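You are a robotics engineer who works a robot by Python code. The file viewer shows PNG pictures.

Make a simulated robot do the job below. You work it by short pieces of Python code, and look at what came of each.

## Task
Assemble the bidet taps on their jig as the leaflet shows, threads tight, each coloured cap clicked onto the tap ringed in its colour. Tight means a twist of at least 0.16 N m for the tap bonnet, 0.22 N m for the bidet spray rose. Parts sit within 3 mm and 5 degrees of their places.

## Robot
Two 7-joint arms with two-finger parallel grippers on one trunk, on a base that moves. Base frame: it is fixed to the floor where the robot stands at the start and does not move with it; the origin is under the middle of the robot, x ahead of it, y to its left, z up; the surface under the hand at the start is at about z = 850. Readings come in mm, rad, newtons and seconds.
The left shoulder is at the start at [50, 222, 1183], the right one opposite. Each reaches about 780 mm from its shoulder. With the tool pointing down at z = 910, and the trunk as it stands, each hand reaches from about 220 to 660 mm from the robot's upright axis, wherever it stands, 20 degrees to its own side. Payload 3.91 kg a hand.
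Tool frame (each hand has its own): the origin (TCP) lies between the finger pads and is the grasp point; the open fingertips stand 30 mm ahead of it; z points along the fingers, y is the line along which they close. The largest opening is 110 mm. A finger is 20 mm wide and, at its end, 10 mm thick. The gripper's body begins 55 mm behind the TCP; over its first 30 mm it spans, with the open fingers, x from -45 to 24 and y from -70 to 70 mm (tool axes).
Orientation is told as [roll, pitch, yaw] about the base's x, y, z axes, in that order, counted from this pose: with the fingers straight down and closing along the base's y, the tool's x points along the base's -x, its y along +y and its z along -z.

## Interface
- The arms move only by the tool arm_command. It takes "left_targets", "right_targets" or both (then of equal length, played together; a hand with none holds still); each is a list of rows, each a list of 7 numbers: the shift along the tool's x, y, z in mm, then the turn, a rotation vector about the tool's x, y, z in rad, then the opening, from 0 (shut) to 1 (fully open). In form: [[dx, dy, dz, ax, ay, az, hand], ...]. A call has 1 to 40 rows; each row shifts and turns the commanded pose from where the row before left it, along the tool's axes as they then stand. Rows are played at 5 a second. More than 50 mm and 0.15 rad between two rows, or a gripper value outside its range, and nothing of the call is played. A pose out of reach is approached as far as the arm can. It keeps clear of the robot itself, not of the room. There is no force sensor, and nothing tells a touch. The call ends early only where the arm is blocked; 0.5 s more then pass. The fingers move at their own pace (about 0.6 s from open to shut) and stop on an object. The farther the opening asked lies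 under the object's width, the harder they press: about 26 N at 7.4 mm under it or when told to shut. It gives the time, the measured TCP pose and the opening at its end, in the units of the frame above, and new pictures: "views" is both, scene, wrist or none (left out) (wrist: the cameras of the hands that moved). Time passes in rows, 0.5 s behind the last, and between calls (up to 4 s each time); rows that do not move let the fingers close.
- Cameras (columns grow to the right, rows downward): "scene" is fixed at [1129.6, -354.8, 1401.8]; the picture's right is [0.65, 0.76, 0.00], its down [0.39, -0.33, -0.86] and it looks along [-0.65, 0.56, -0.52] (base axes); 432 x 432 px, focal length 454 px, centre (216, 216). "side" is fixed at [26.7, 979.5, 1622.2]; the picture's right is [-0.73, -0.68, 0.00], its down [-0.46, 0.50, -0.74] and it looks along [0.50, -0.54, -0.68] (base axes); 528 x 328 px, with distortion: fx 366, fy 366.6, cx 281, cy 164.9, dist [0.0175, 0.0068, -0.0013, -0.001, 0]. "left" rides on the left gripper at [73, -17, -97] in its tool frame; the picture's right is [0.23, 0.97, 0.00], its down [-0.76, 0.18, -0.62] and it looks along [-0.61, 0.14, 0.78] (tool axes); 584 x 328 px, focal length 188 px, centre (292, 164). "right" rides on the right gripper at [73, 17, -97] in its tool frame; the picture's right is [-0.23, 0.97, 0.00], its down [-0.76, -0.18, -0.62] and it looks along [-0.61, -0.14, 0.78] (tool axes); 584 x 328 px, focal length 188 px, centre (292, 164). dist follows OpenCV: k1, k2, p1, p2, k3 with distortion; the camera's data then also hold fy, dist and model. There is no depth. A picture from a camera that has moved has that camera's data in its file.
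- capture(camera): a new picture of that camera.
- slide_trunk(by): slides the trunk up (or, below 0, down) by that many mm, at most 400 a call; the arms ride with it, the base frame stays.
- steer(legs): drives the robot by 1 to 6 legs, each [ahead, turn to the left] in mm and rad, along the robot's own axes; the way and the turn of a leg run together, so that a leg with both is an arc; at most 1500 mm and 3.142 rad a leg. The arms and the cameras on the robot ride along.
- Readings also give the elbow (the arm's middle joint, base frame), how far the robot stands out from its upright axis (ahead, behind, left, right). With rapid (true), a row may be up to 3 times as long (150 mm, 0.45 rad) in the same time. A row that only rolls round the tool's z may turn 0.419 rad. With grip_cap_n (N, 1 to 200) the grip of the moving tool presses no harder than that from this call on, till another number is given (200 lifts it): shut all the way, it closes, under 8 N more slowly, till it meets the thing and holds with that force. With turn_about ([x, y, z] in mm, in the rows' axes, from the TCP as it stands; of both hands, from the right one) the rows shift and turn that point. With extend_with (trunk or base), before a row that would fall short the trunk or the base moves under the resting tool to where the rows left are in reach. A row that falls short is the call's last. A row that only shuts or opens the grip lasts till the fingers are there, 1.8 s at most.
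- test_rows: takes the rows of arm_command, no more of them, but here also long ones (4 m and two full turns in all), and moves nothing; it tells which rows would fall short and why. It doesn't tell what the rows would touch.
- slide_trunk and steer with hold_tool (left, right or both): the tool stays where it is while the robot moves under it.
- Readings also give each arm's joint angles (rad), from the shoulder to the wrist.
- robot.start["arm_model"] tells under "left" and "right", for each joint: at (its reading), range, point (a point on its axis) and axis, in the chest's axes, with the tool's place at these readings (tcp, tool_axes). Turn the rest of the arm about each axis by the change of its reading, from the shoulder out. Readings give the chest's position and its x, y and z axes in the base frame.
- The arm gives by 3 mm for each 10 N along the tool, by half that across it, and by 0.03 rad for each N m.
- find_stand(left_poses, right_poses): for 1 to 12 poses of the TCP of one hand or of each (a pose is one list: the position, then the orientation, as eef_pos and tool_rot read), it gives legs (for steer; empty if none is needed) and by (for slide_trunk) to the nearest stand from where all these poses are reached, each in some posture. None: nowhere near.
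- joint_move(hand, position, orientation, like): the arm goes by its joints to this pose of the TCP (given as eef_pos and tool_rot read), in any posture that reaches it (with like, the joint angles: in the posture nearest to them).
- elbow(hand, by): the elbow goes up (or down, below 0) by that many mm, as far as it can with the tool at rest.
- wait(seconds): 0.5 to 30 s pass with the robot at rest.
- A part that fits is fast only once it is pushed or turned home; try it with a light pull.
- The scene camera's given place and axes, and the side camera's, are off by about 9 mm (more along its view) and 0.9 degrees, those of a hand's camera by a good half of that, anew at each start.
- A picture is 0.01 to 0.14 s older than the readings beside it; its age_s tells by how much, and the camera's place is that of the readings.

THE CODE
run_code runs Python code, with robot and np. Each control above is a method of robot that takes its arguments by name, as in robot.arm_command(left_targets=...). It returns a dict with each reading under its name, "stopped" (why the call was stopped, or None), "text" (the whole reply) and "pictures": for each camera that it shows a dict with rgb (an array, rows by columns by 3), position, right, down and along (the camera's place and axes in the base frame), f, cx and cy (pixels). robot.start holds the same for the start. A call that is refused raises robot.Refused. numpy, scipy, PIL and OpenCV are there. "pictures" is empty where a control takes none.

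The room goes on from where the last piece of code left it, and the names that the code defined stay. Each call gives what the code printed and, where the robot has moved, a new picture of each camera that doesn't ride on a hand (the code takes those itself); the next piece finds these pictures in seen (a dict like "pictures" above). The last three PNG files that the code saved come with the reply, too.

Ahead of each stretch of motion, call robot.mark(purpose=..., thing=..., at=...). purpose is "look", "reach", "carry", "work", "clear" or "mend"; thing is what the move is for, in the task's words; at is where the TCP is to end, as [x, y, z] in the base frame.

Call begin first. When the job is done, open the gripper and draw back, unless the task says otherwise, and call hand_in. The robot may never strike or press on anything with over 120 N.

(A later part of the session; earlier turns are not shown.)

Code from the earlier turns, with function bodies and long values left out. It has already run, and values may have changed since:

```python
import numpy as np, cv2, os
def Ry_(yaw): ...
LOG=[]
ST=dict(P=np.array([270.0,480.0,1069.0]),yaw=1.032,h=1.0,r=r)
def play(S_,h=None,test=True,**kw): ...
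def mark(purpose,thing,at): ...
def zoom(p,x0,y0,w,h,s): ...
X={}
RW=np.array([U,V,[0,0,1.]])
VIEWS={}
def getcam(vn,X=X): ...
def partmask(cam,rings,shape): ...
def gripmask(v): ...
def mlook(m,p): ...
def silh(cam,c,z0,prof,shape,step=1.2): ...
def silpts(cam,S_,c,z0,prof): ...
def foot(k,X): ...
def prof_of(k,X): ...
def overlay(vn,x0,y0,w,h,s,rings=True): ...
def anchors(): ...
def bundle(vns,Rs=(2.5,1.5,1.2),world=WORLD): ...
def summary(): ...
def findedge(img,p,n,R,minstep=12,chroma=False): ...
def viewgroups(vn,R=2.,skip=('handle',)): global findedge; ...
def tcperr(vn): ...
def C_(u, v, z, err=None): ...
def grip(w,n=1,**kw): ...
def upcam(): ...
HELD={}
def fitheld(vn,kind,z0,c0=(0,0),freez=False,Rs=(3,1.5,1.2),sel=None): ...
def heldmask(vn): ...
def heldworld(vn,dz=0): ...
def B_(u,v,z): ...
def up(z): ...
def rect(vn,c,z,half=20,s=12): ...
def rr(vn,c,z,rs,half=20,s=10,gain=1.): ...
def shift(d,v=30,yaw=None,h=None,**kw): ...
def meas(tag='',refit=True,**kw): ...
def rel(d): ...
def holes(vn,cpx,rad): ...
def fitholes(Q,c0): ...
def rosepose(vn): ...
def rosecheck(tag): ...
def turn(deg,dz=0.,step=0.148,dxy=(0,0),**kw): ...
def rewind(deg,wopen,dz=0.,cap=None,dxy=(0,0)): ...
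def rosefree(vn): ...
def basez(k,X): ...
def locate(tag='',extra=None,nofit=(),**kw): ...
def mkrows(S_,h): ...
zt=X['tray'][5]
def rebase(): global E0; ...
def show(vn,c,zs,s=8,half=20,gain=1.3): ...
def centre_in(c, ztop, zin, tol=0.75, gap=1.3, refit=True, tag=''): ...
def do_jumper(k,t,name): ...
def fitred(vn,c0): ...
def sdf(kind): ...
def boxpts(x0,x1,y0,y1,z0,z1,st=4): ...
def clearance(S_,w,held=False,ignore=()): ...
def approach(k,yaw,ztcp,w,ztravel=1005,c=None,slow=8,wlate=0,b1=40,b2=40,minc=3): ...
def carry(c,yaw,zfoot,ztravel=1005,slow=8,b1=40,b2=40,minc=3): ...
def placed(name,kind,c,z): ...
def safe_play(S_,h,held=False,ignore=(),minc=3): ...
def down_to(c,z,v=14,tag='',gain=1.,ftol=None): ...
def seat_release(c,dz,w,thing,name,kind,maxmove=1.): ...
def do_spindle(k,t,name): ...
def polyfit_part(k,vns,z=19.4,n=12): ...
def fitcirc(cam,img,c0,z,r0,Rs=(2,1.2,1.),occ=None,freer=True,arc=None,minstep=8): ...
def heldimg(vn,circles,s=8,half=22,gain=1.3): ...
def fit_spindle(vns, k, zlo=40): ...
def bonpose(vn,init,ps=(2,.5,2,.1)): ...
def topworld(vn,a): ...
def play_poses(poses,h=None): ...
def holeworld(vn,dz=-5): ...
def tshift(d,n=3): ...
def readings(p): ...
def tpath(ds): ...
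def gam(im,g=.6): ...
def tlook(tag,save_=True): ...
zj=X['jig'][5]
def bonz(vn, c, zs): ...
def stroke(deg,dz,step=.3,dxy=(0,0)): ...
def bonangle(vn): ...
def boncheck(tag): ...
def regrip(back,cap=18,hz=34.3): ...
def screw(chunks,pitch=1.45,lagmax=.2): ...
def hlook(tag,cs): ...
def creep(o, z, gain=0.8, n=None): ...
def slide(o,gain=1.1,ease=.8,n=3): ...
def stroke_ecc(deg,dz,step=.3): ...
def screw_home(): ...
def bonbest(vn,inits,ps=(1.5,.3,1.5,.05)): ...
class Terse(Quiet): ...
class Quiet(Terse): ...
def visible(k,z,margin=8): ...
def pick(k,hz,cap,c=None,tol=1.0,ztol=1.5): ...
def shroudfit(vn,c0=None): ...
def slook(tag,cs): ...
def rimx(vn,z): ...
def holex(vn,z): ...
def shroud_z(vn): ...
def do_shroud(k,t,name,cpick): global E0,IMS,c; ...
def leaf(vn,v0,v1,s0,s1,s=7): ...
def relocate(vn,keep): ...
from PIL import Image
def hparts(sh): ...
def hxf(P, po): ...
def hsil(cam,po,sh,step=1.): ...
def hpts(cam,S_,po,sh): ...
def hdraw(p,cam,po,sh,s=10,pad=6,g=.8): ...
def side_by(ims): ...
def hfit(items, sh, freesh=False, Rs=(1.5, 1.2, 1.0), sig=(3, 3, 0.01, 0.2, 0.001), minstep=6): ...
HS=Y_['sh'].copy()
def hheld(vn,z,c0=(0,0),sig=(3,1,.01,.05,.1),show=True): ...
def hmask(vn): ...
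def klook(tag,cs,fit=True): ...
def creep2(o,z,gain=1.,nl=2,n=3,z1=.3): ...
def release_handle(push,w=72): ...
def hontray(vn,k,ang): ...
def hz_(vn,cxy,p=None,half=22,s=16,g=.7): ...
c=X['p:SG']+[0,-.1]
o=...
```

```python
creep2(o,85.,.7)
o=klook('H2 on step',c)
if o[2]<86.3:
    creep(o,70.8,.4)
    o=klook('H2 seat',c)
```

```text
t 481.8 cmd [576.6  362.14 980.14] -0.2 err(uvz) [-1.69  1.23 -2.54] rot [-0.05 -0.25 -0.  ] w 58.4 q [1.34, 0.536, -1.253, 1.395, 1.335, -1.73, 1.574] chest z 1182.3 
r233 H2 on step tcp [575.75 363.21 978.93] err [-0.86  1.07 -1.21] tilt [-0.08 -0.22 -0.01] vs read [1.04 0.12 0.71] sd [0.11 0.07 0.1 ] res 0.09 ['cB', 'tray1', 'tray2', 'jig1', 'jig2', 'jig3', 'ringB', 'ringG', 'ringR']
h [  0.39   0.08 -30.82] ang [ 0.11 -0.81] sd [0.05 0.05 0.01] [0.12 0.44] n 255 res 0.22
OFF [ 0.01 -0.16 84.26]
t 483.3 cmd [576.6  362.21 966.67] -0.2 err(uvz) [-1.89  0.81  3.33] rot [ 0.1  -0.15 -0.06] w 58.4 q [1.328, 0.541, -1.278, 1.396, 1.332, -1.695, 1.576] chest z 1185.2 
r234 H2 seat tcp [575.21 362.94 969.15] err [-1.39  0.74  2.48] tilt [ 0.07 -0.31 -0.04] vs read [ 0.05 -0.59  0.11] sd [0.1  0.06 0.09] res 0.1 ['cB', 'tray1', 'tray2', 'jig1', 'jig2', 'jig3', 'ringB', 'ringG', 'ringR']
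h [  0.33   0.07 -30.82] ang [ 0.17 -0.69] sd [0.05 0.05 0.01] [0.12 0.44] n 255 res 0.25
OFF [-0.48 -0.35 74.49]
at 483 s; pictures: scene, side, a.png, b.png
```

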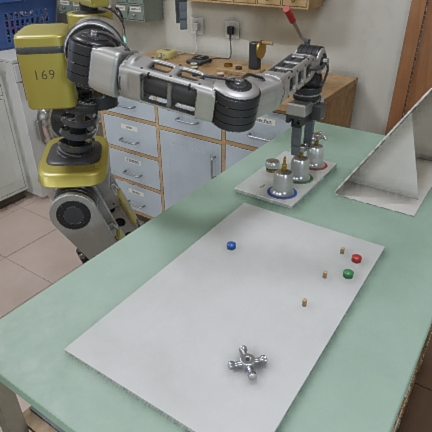

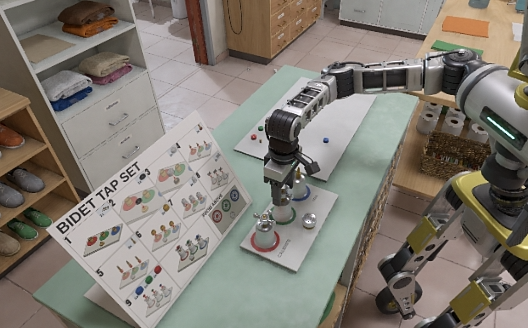

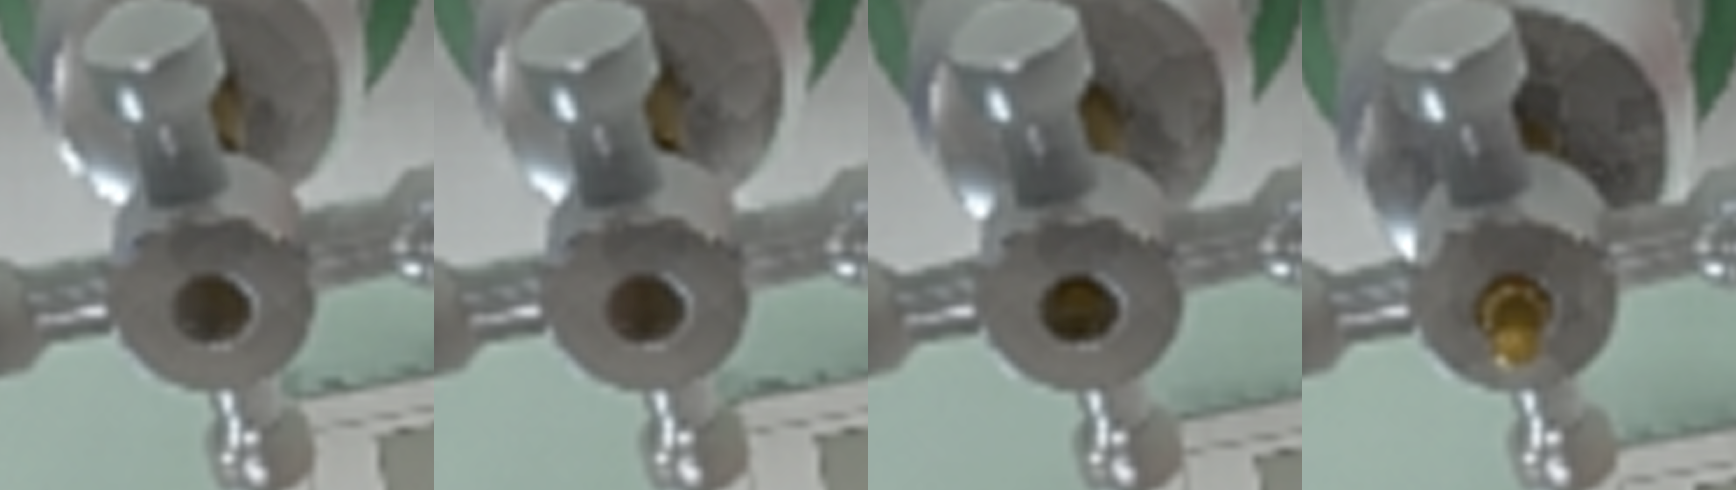

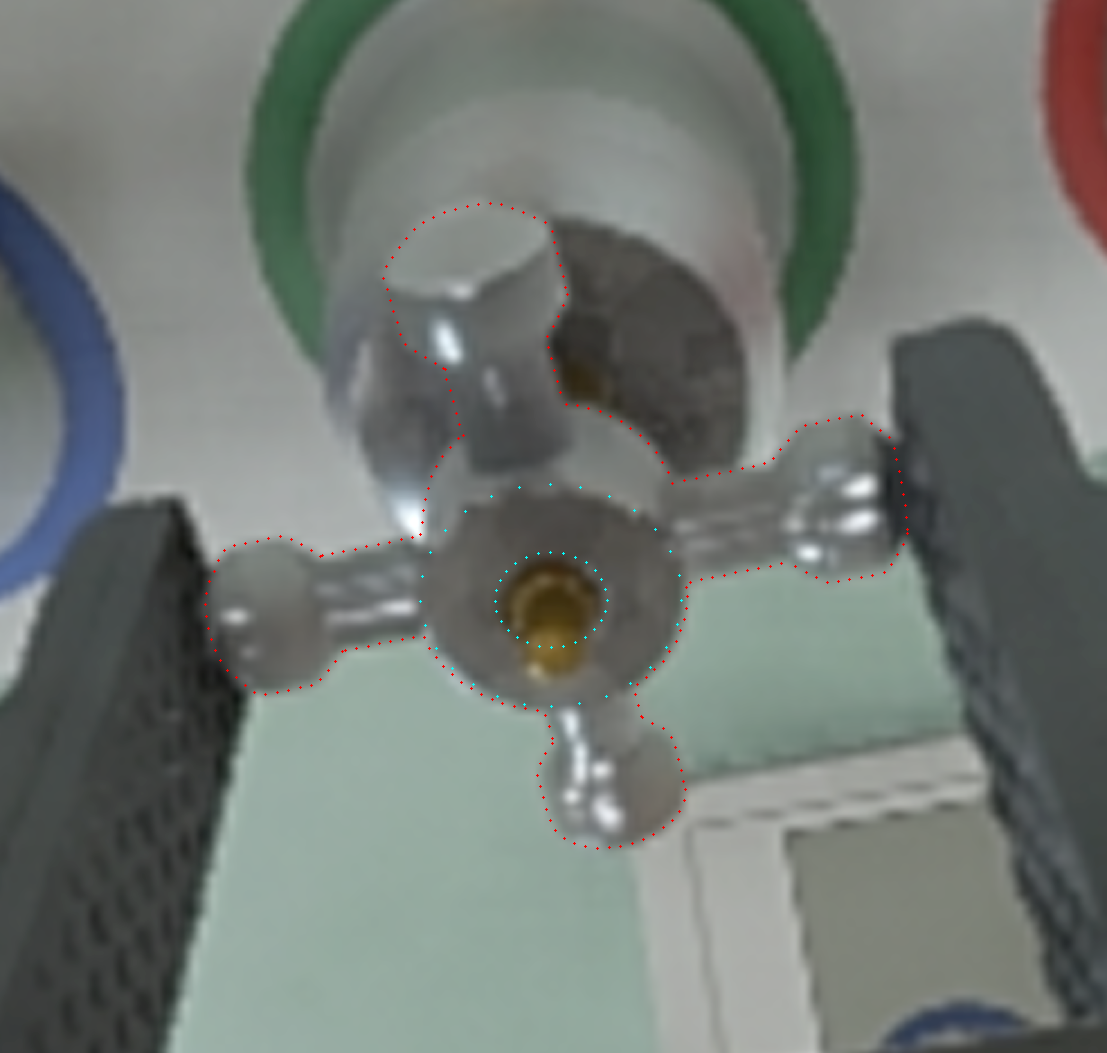

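```python
mark('work','cross handle',B_(*c,zj+74+31))
play([np.r_[rel([.1*f,0,-2.7*f]),ST['yaw']] for f in(.5,1)])
o=klook('H2 pressed',c)
assert 73.5<o[2]<75
release_handle(5.9)
placed('HG','handle',c,74.3)
vn=locate('HG released')
cam=getcam(vn);Y_=hfit(([(cam,VIEWS[vn]['img'],gripmask(VIEWS[vn]),'h')],dict(h=np.r_[c,zj+74.4,0,0])),HS,Rs=(2,1.5,1.2),sig=(2,2,.01,.1,.1))
Image.fromarray(hdraw(LOG[-1],cam,Y_['h'],HS,9,22)).save('b.png')
rebase()
mark('reach','cross handle',B_(*X['p:H3'],zt+30.6))
approach('H3',-43.8,zt+31+15,72,ztravel=1015,b1=30)
vn=locate('H3 hover')
po=hontray(vn,'H3',46.2)
Image.fromarray(gam(zoom(LOG[-1],0,0,584,328,2),.8)).save('c.png')
```

```text
t 484.0 cmd [576.7  362.21 963.97] -0.2 err(uvz) [-1.55  0.9   5.93] rot [ 0.22 -0.36 -0.06] w 58.4 q [1.328, 0.541, -1.276, 1.393, 1.33, -1.693, 1.573] chest z 1185.2 
r235 H2 pressed tcp [575.51 363.1  969.09] err [-1.19  0.89  5.12] tilt [ 0.13 -0.35 -0.02] vs read [-0.3  -0.62 -0.21] sd [0.1  0.06 0.09] res 0.09 ['cB', 'tray1', 'tray2', 'jig1', 'jig2', 'jig3', 'ringB', 'ringG', 'ringR']
h [  0.36   0.06 -30.82] ang [ 0.21 -0.12] sd [0.05 0.05 0.01] [0.12 0.44] n 257 res 0.23
OFF [-0.15 -0.15 74.43]
t 484.8 cmd [576.7  362.21 969.87] -0.2 err(uvz) [-1.39  1.48 -0.97] rot [-0.17 -0.05 -0.12] w 72.2 q [1.328, 0.541, -1.274, 1.391, 1.335, -1.698, 1.571] chest z 1185.0 
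r236 HG released tcp [575.71 362.56 969.01] err [-0.99  0.35 -0.86] tilt [-0.08  0.02 -0.  ] vs read [-0.36 -0.91 -0.04] sd [0.1  0.06 0.09] res 0.1 ['cB', 'tray1', 'tray2', 'jig1', 'jig2', 'jig3', 'ringB', 'ringG', 'ringR']
h [576.08 362.99 938.25] ang [-0.06 -1.  ] sd [0.04 0.04 0.01] [0.12 0.41] n 300 res 0.23
clear {'HG': 7.5, 'H3': 9.1, 'HR': 17.4}
t 490.1 cmd [ 771.5  -229.5   903.79] -43.8 err(uvz) [-0.32 -0.14 -0.79] rot [ 0.    0.13 -0.06] w 72.2 q [0.902, 1.543, -1.302, 0.785, 1.85, -1.281, 0.726] chest z 1182.5 
r237 H3 hover tcp [ 772.93 -230.27  903.81] err [ 1.43 -0.77  0.02] tilt [ 0.05  0.07 -0.07] vs read [ 0.34 -0.37  0.77] sd [0.42 0.6  0.45] res 0.04 ['tray1', 'tray2']
h [ 771.23 -229.01  857.79] ang [46.05  0.  ] sd [0.06 0.06 0.01] [0.16 0.06] n 220 res 0.34
at 490 s; pictures: scene, side, b.png, a.png, c.png
```

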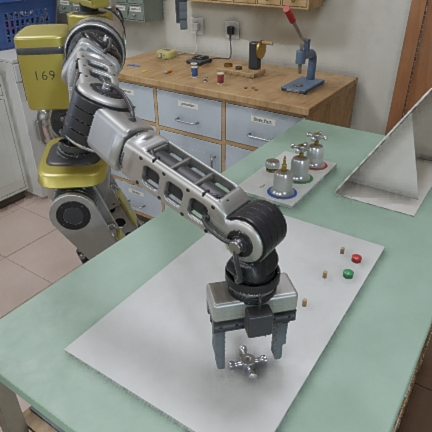

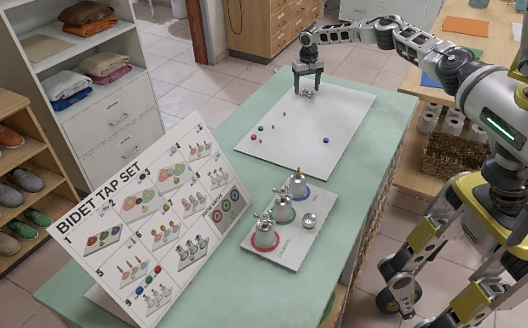

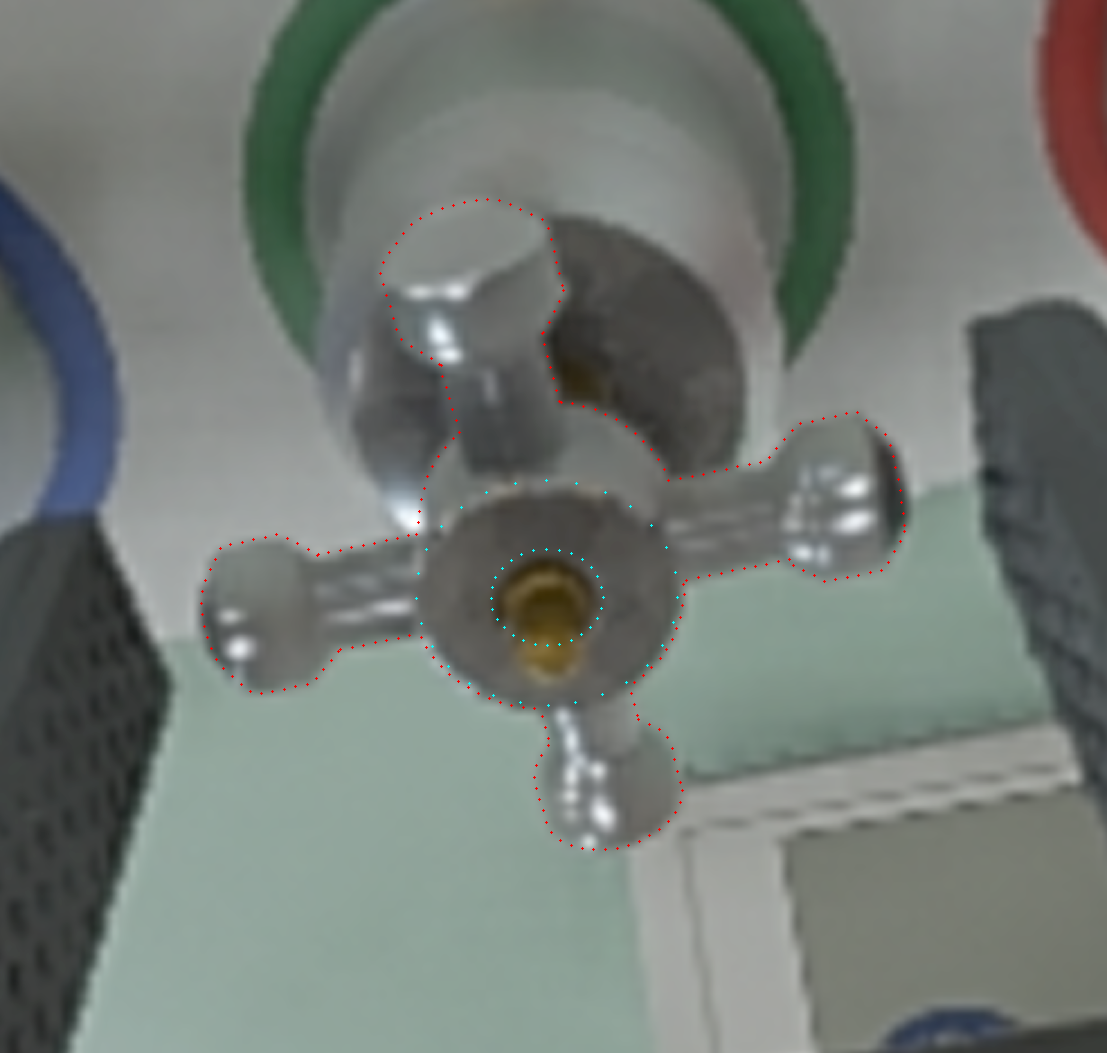

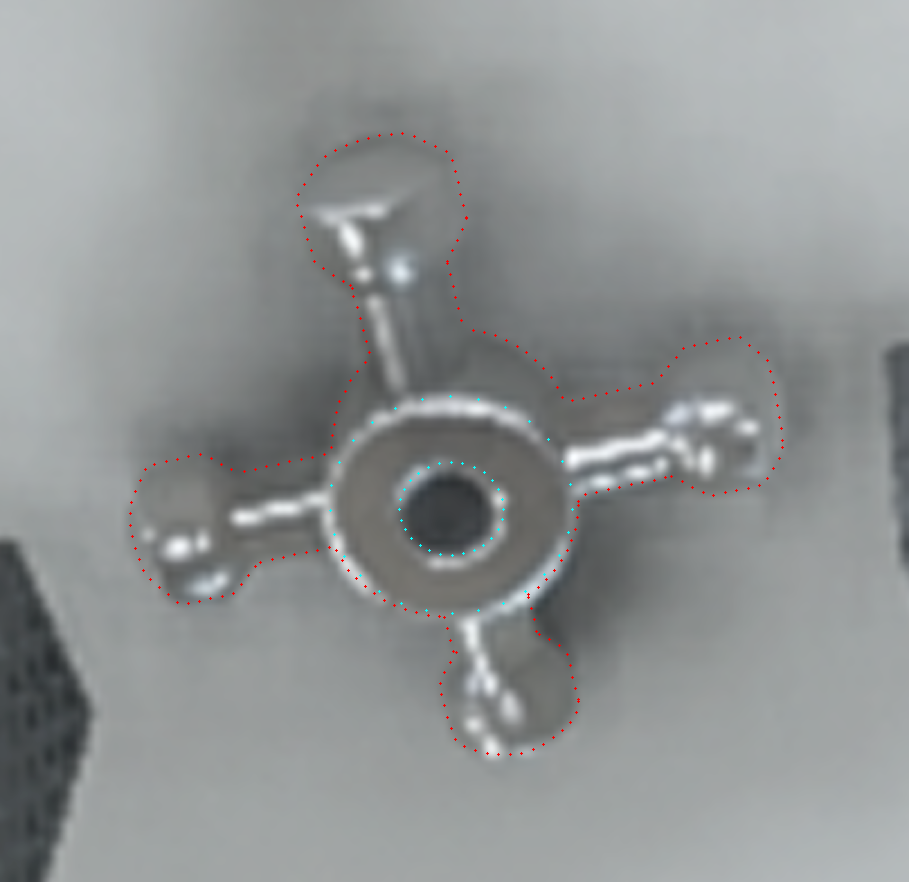

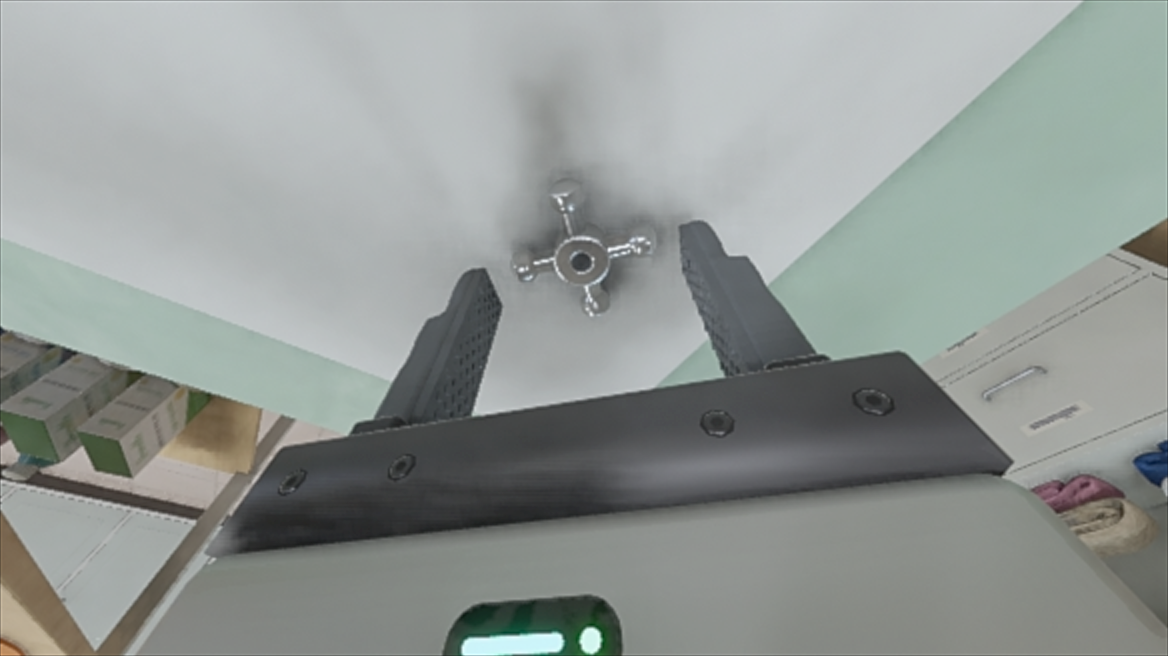

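```python
X['p:H3']=po[:2]+RW[:2,:2]@Ry_(ST['yaw'])[:2,:2]@np.array([.15,0])
vn=pick('H3',.3,18,ztol=.9,tol=1.3)
po=hheld(vn,HELD['z']);print(HELD)
pa=LOG[-1]
mark('carry','cross handle',B_(*X['p:SB'],zj+74+31))
shift([0,0,14],35)
vn=locate('H3 lifted',extra=hmask);po2=hheld(vn,HELD['z'],po[:2])
Image.fromarray(side_by([gam(zoom(pa,235,95,115,85,7),.7),gam(zoom(LOG[-1],235,95,115,85,7),.7)])).save('a.png')
```

```text
OFF [ 1.8  -1.37 15.72]
t 491.0 cmd [ 770.42 -228.68  888.07] -43.8 err(uvz) [0.19 0.34 0.13] rot [ 0.1   0.07 -0.06] w 72.2 q [0.867, 1.527, -1.321, 0.778, 1.887, -1.237, 0.721] chest z 1182.6 
r238 H3 down tcp [ 771.45 -228.53  888.46] err [1.04 0.15 0.39] tilt [ 0.09  0.06 -0.02] vs read [ 0.41 -0.43  1.02] sd [0.44 0.62 0.41] res 0.04 ['tray1', 'tray2']
OFF [0.33 0.38 0.37]
t 492.1 cmd [ 770.42 -228.68  888.07] -43.8 err(uvz) [ 0.25 -0.2   0.43] rot [0.05 0.1  0.05] w 58.6 q [0.869, 1.525, -1.319, 0.775, 1.881, -1.243, 0.719] chest z 1182.5 
r239 H3 gripped tcp [ 771.2  -228.78  889.  ] err [ 0.78 -0.1   0.93] tilt [-0.01  0.13  0.1 ] vs read [ 0.26 -0.24  0.59] sd [0.44 0.62 0.41] res 0.04 ['tray1', 'tray2']
h [ -0.36   0.13 -31.21] ang [ 0.01 -0.2 ] sd [0.05 0.06 0.01] [0.13 0.47] n 220 res 0.27
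{'kind': 'handle', 'c': array([0., 0.]), 'z': np.float64(-31.214227794225962)}
t 493.1 cmd [ 770.42 -228.68  902.07] -43.8 err(uvz) [-0.08  0.1  -0.97] rot [0.05 0.1  0.05] w 58.6 q [0.89, 1.546, -1.299, 0.799, 1.854, -1.272, 0.731] chest z 1182.5 
r240 H3 lifted tcp [ 771.35 -229.1   901.99] err [ 0.93 -0.42 -0.09] tilt [-0.02  0.11  0.13] vs read [-0.23 -0.87  0.95] sd [0.42 0.6  0.44] res 0.05 ['tray1', 'tray2']
h [ -0.29  -0.04 -31.21] ang [ 0.09 -0.49] sd [0.05 0.05 0.01] [0.12 0.43] n 246 res 0.19
at 493 s; pictures: scene, side, a.png
```

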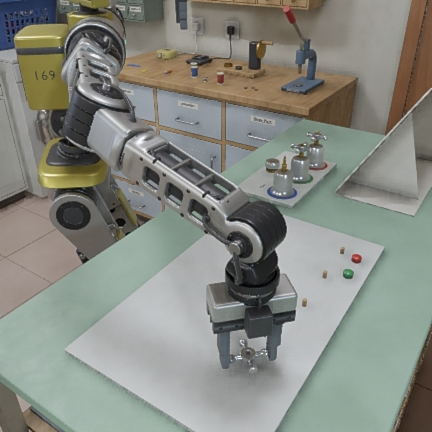

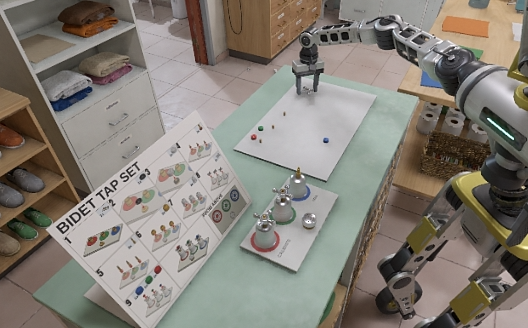

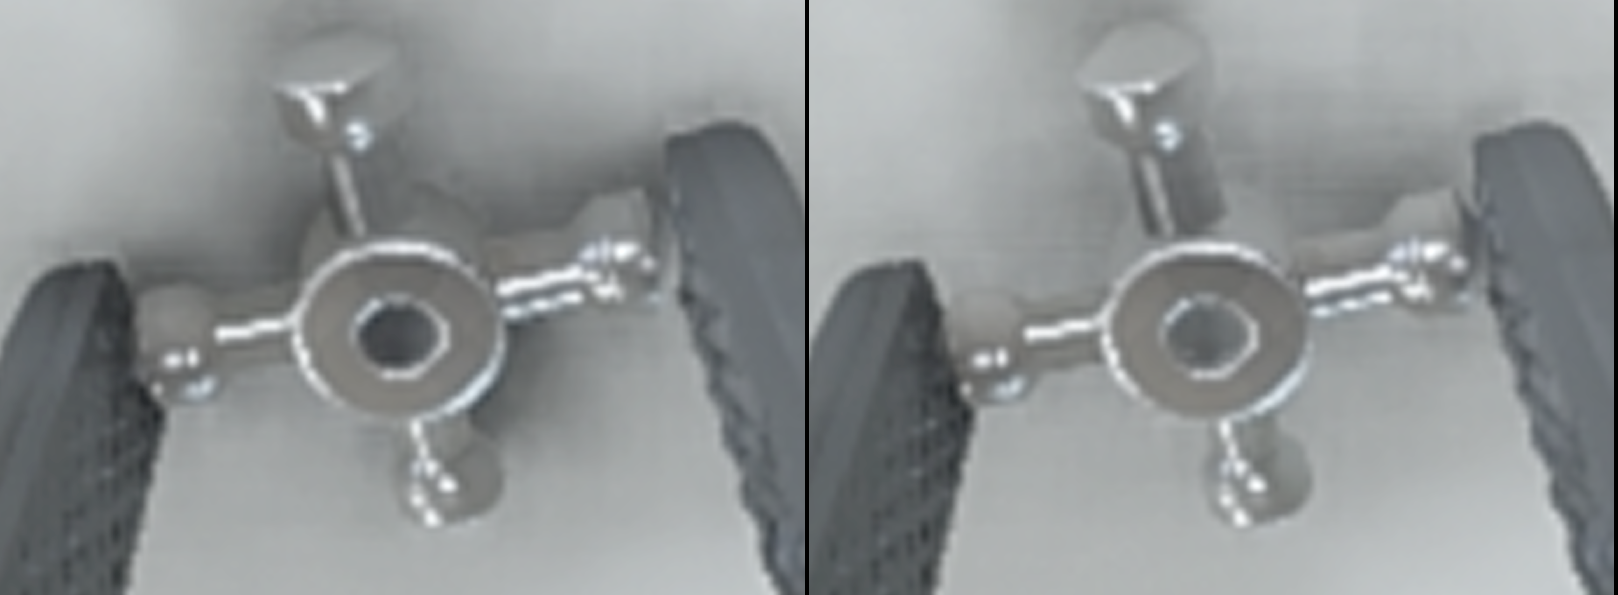

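```python
HELD['z']=-31.0;HELD['c']=np.array([-.32,0.])
c=X['p:SB']+[0,-.15];IMS=[]
carry(c,-.2,zj+95.4+8,ztravel=1016,b1=90,b2=12)
o=klook('H3 over blue',c)
```

```text
clear {}
t 497.5 cmd [576.35 268.38 998.25] -0.2 err(uvz) [1.74 0.51 0.65] rot [ 0.28  0.08 -0.06] w 58.6 q [1.278, 0.848, -1.159, 1.749, 1.41, -1.784, 1.613] chest z 1182.2 
r241 H3 over blue tcp [577.04 268.57 998.66] err [0.7  0.19 0.41] tilt [ 0.24 -0.04 -0.24] vs read [-0.48  0.04 -0.04] sd [0.14 0.08 0.08] res 0.11 ['cB', 'tray1', 'tray2', 'jig1', 'jig2', 'ringB', 'ringG', 'ringR']
h [ -0.42   0.04 -31.  ] ang [-0.07 -0.46] sd [0.05 0.05 0.01] [0.12 0.4 ] n 261 res 0.19
OFF [  0.72   0.32 103.81]
at 498 s; pictures: scene, side, a.png, b.png
```

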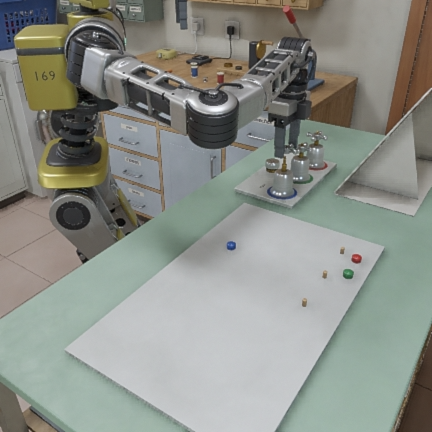

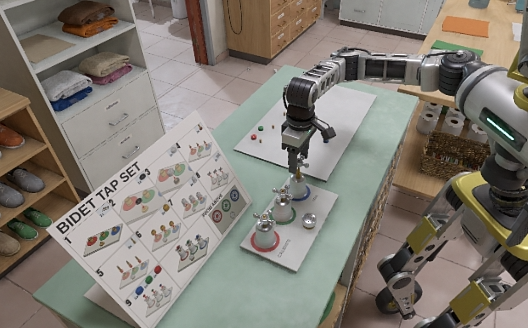

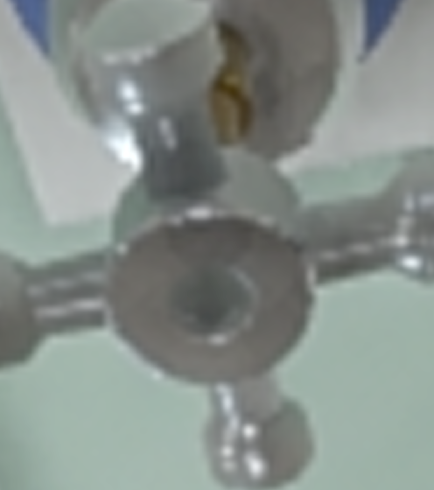

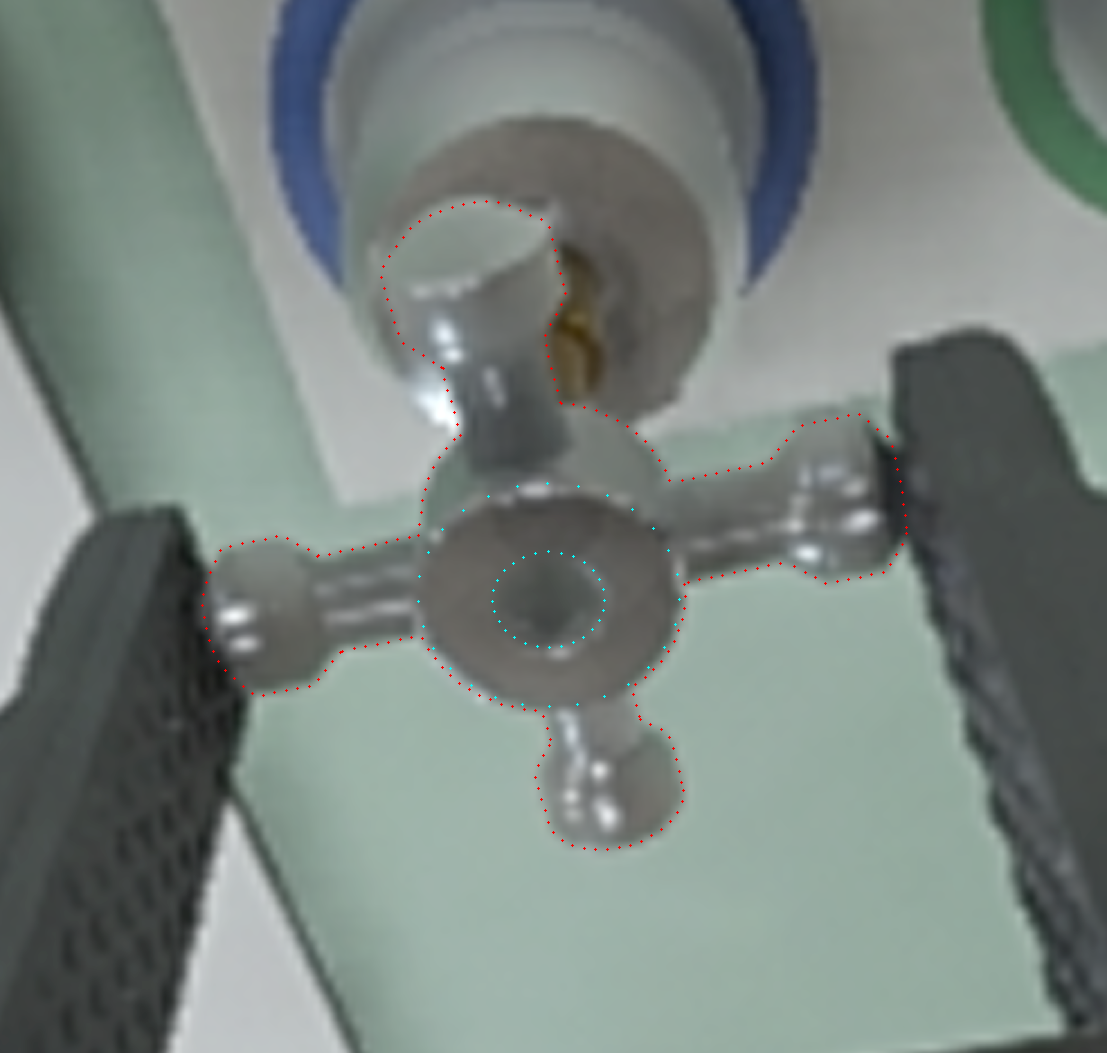

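```python
creep(o,91.,.7)
o=klook('H3 on tip',c)
if np.hypot(*o[:2])<1.05 and o[2]<93:
    creep2(o,85.,.7)
    o=klook('H3 on step',c)
    if o[2]<86.3:
        creep(o,71.,.4)
        o=klook('H3 seat',c)
```

```text
t 499.3 cmd [575.84 268.16 985.44] -0.2 err(uvz) [-0.41 -0.6  -0.64] rot [ 0.17  0.05 -0.06] w 58.6 q [1.25, 0.852, -1.168, 1.754, 1.389, -1.756, 1.611] chest z 1182.2 
r242 H3 on tip tcp [576.01 268.01 984.81] err [ 0.17 -0.15 -0.62] tilt [ 0.22 -0.05 -0.24] vs read [ 0.43  0.67 -0.  ] sd [0.12 0.07 0.07] res 0.1 ['cB', 'tray1', 'tray2', 'jig1', 'jig2', 'ringB', 'ringG', 'ringR']
h [ -0.4    0.07 -31.  ] ang [-0.11 -0.49] sd [0.04 0.05 0.01] [0.11 0.4 ] n 266 res 0.18
OFF [-0.3  -0.25 89.96]
t 500.7 cmd [576.05 268.33 980.48] -0.2 err(uvz) [-1.03  0.37  2.72] rot [ 0.45 -0.12 -0.29] w 58.6 q [1.246, 0.85, -1.168, 1.752, 1.384, -1.751, 1.611] chest z 1182.3 
r243 H3 on step tcp [575.87 269.03 983.33] err [-0.18  0.7   2.86] tilt [ 0.39 -0.26 -0.27] vs read [0.53 0.71 0.57] sd [0.12 0.07 0.07] res 0.1 ['cB', 'tray1', 'tray2', 'jig1', 'jig2', 'ringB', 'ringG', 'ringR']
h [ -0.41   0.04 -31.  ] ang [-0.08 -0.39] sd [0.04 0.05 0.01] [0.11 0.39] n 265 res 0.18
OFF [-0.33  0.86 88.48]
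at 501 s; pictures: scene, side, a.png, b.png
```

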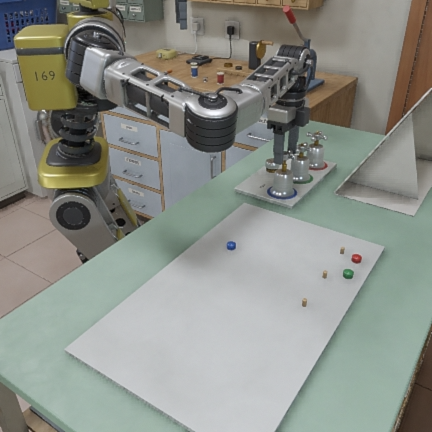

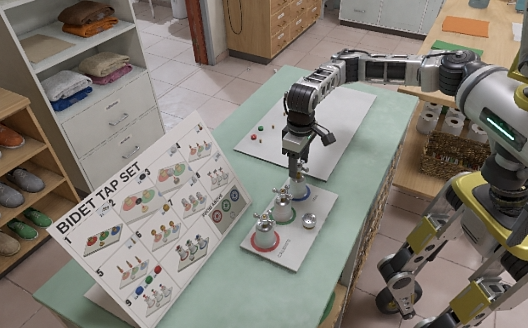

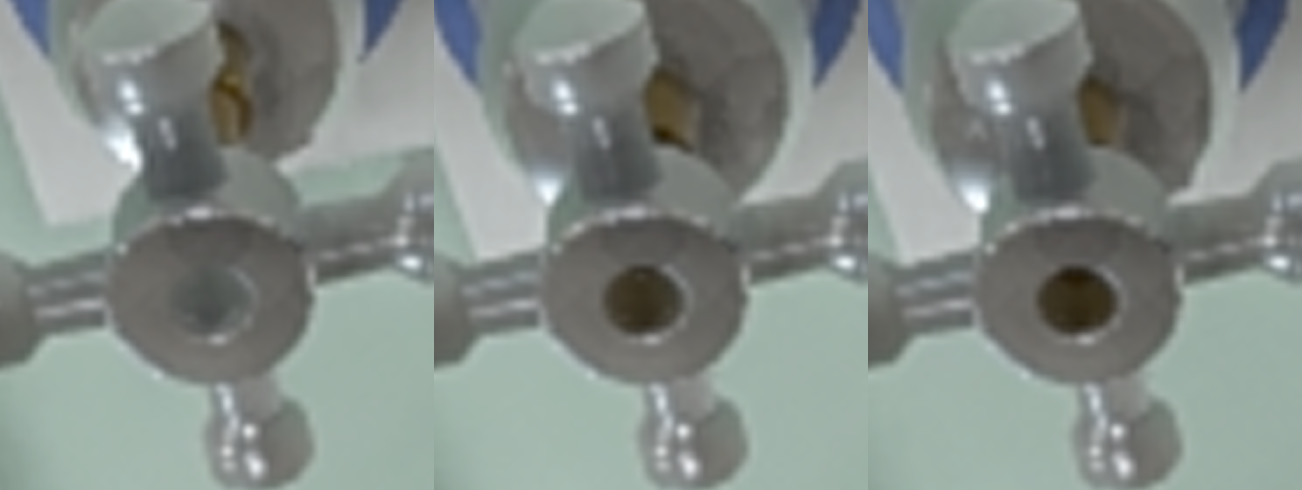

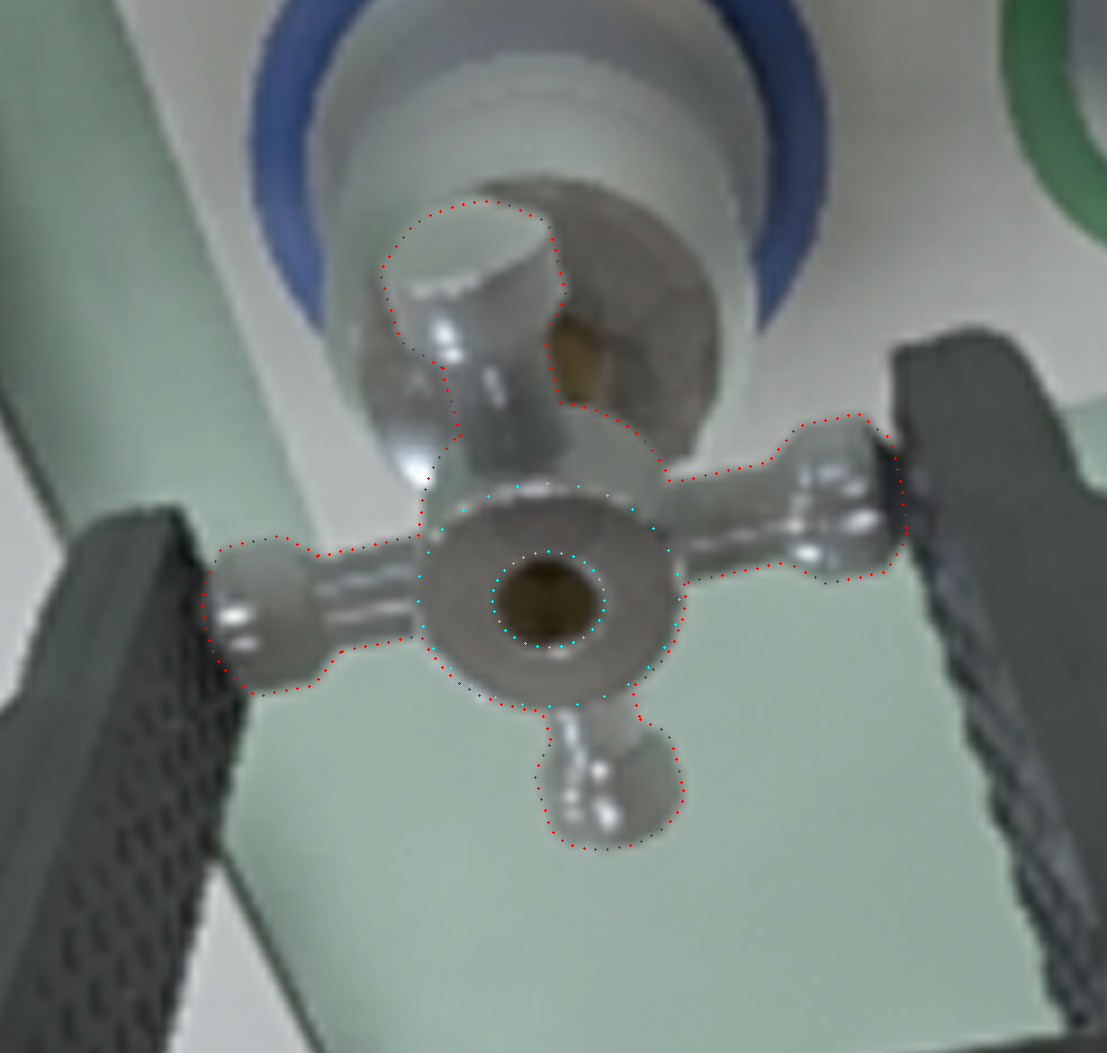

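```python
mark('mend','cross handle',B_(*c,zj+85+31))
slide(o,1.2,1.2)
o=klook('H3 slid',c)
```

```text
t 501.4 cmd [576.45 267.3  981.68] -0.2 err(uvz) [-0.81  1.75  1.42] rot [ 0.22  0.06 -0.17] w 58.6 q [1.246, 0.852, -1.168, 1.752, 1.386, -1.752, 1.609] chest z 1182.1 
r244 H3 slid tcp [576.44 268.1  983.42] err [-0.01  0.8   1.75] tilt [ 0.29 -0.09 -0.25] vs read [ 0.31 -0.45  0.34] sd [0.12 0.07 0.07] res 0.1 ['cB', 'tray1', 'tray2', 'jig1', 'jig2', 'jig3', 'ringB', 'ringG', 'ringR']
h [ -0.41   0.06 -31.  ] ang [-0.1  -0.45] sd [0.04 0.05 0.01] [0.11 0.4 ] n 265 res 0.18
OFF [ 0.14 -0.12 88.57]
at 501 s; pictures: scene, side, a.png, b.png
```

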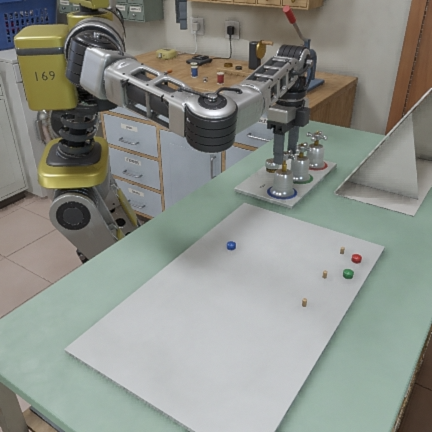

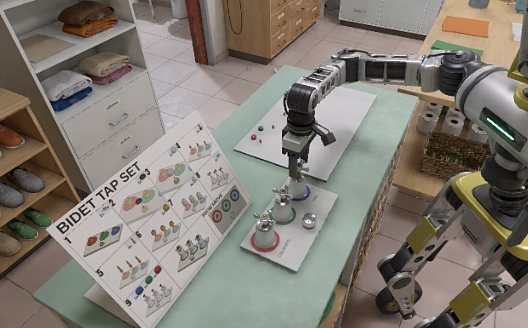

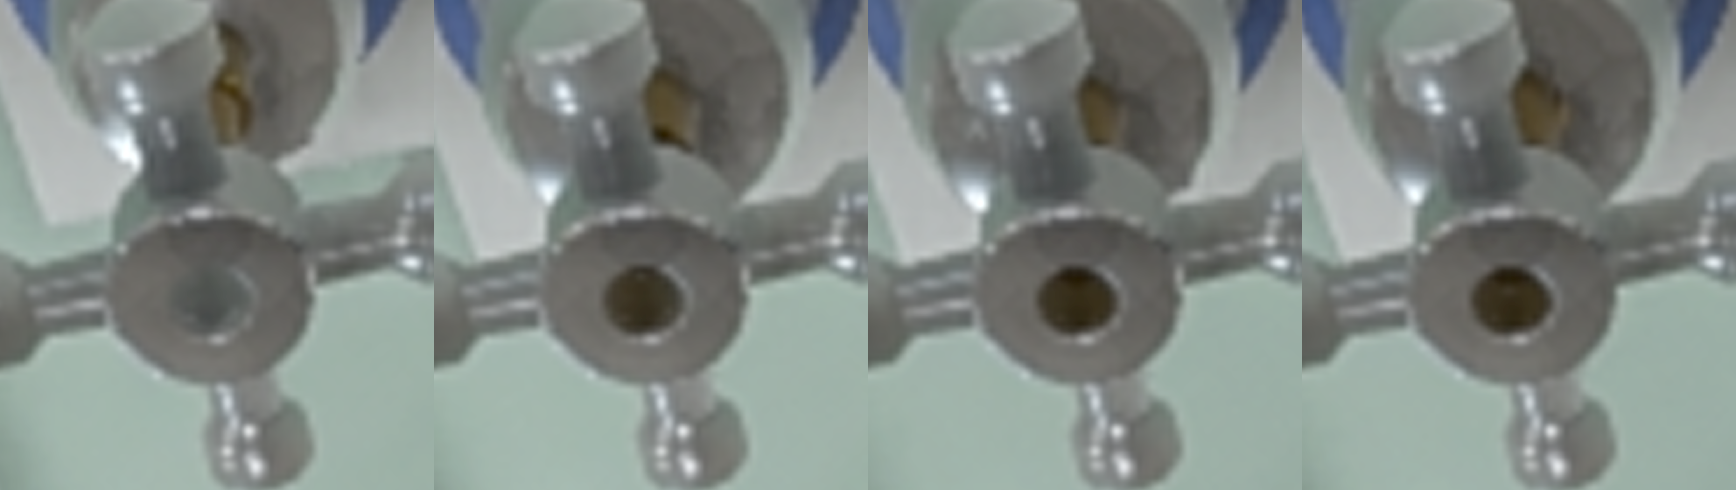

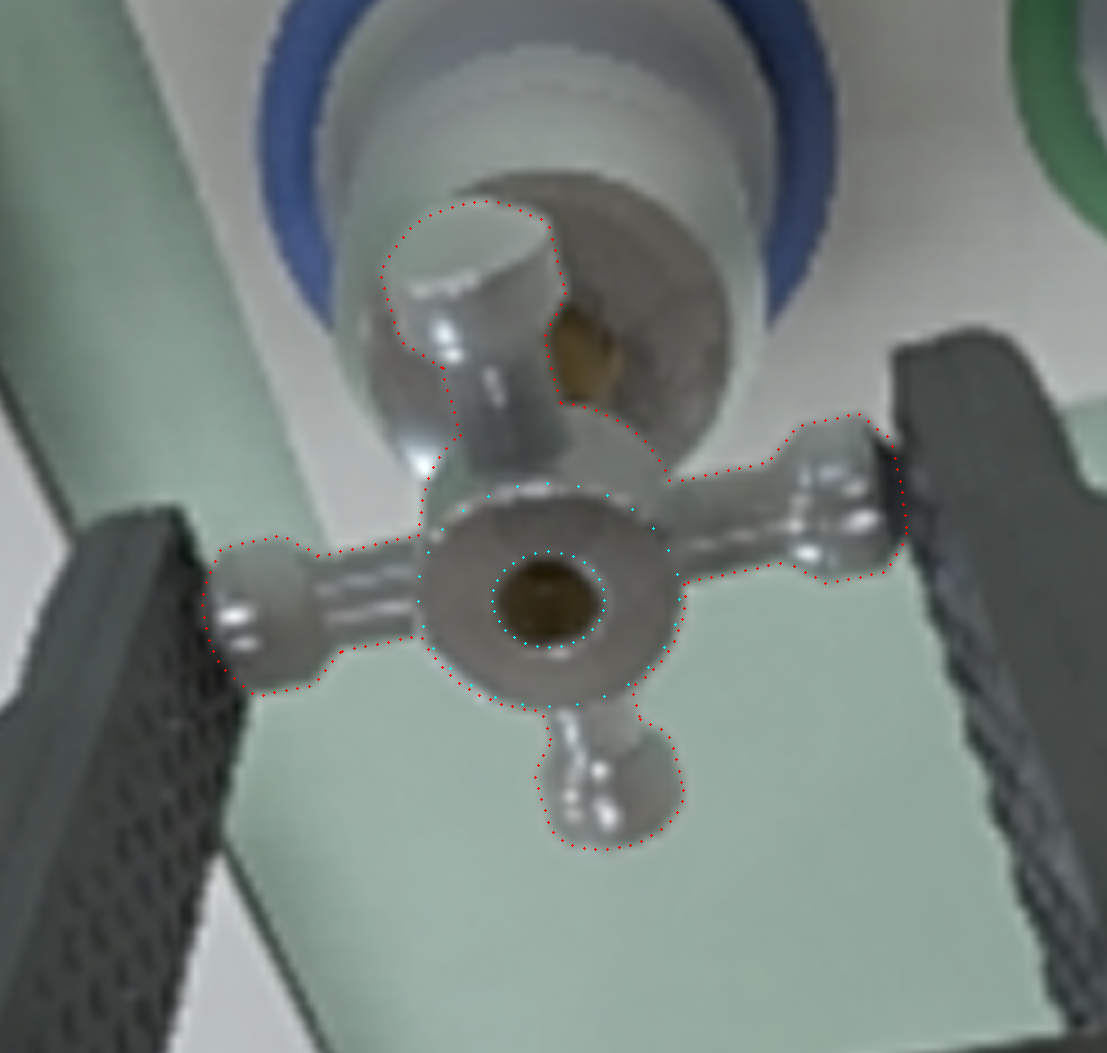

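```python
slide(np.array([-.25,.85]),1.,.2)
o=klook('H3 slid 2',c)
```

```text
t 502.1 cmd [576.7  266.45 981.88] -0.2 err(uvz) [-0.79  2.11  1.22] rot [ 0.22  0.06 -0.17] w 58.6 q [1.244, 0.855, -1.168, 1.752, 1.388, -1.752, 1.607] chest z 1182.2 
r245 H3 slid 2 tcp [576.77 267.58 983.43] err [0.07 1.13 1.56] tilt [ 0.29 -0.03 -0.22] vs read [ 0.43 -0.16  0.57] sd [0.12 0.07 0.07] res 0.1 ['cB', 'tray1', 'tray2', 'jig1', 'jig2', 'ringB', 'ringG', 'ringR']
h [ -0.4    0.07 -31.  ] ang [-0.12 -0.48] sd [0.04 0.05 0.01] [0.11 0.4 ] n 265 res 0.18
OFF [ 0.44 -0.65 88.58]
at 502 s; pictures: scene, side, a.png, b.png
```

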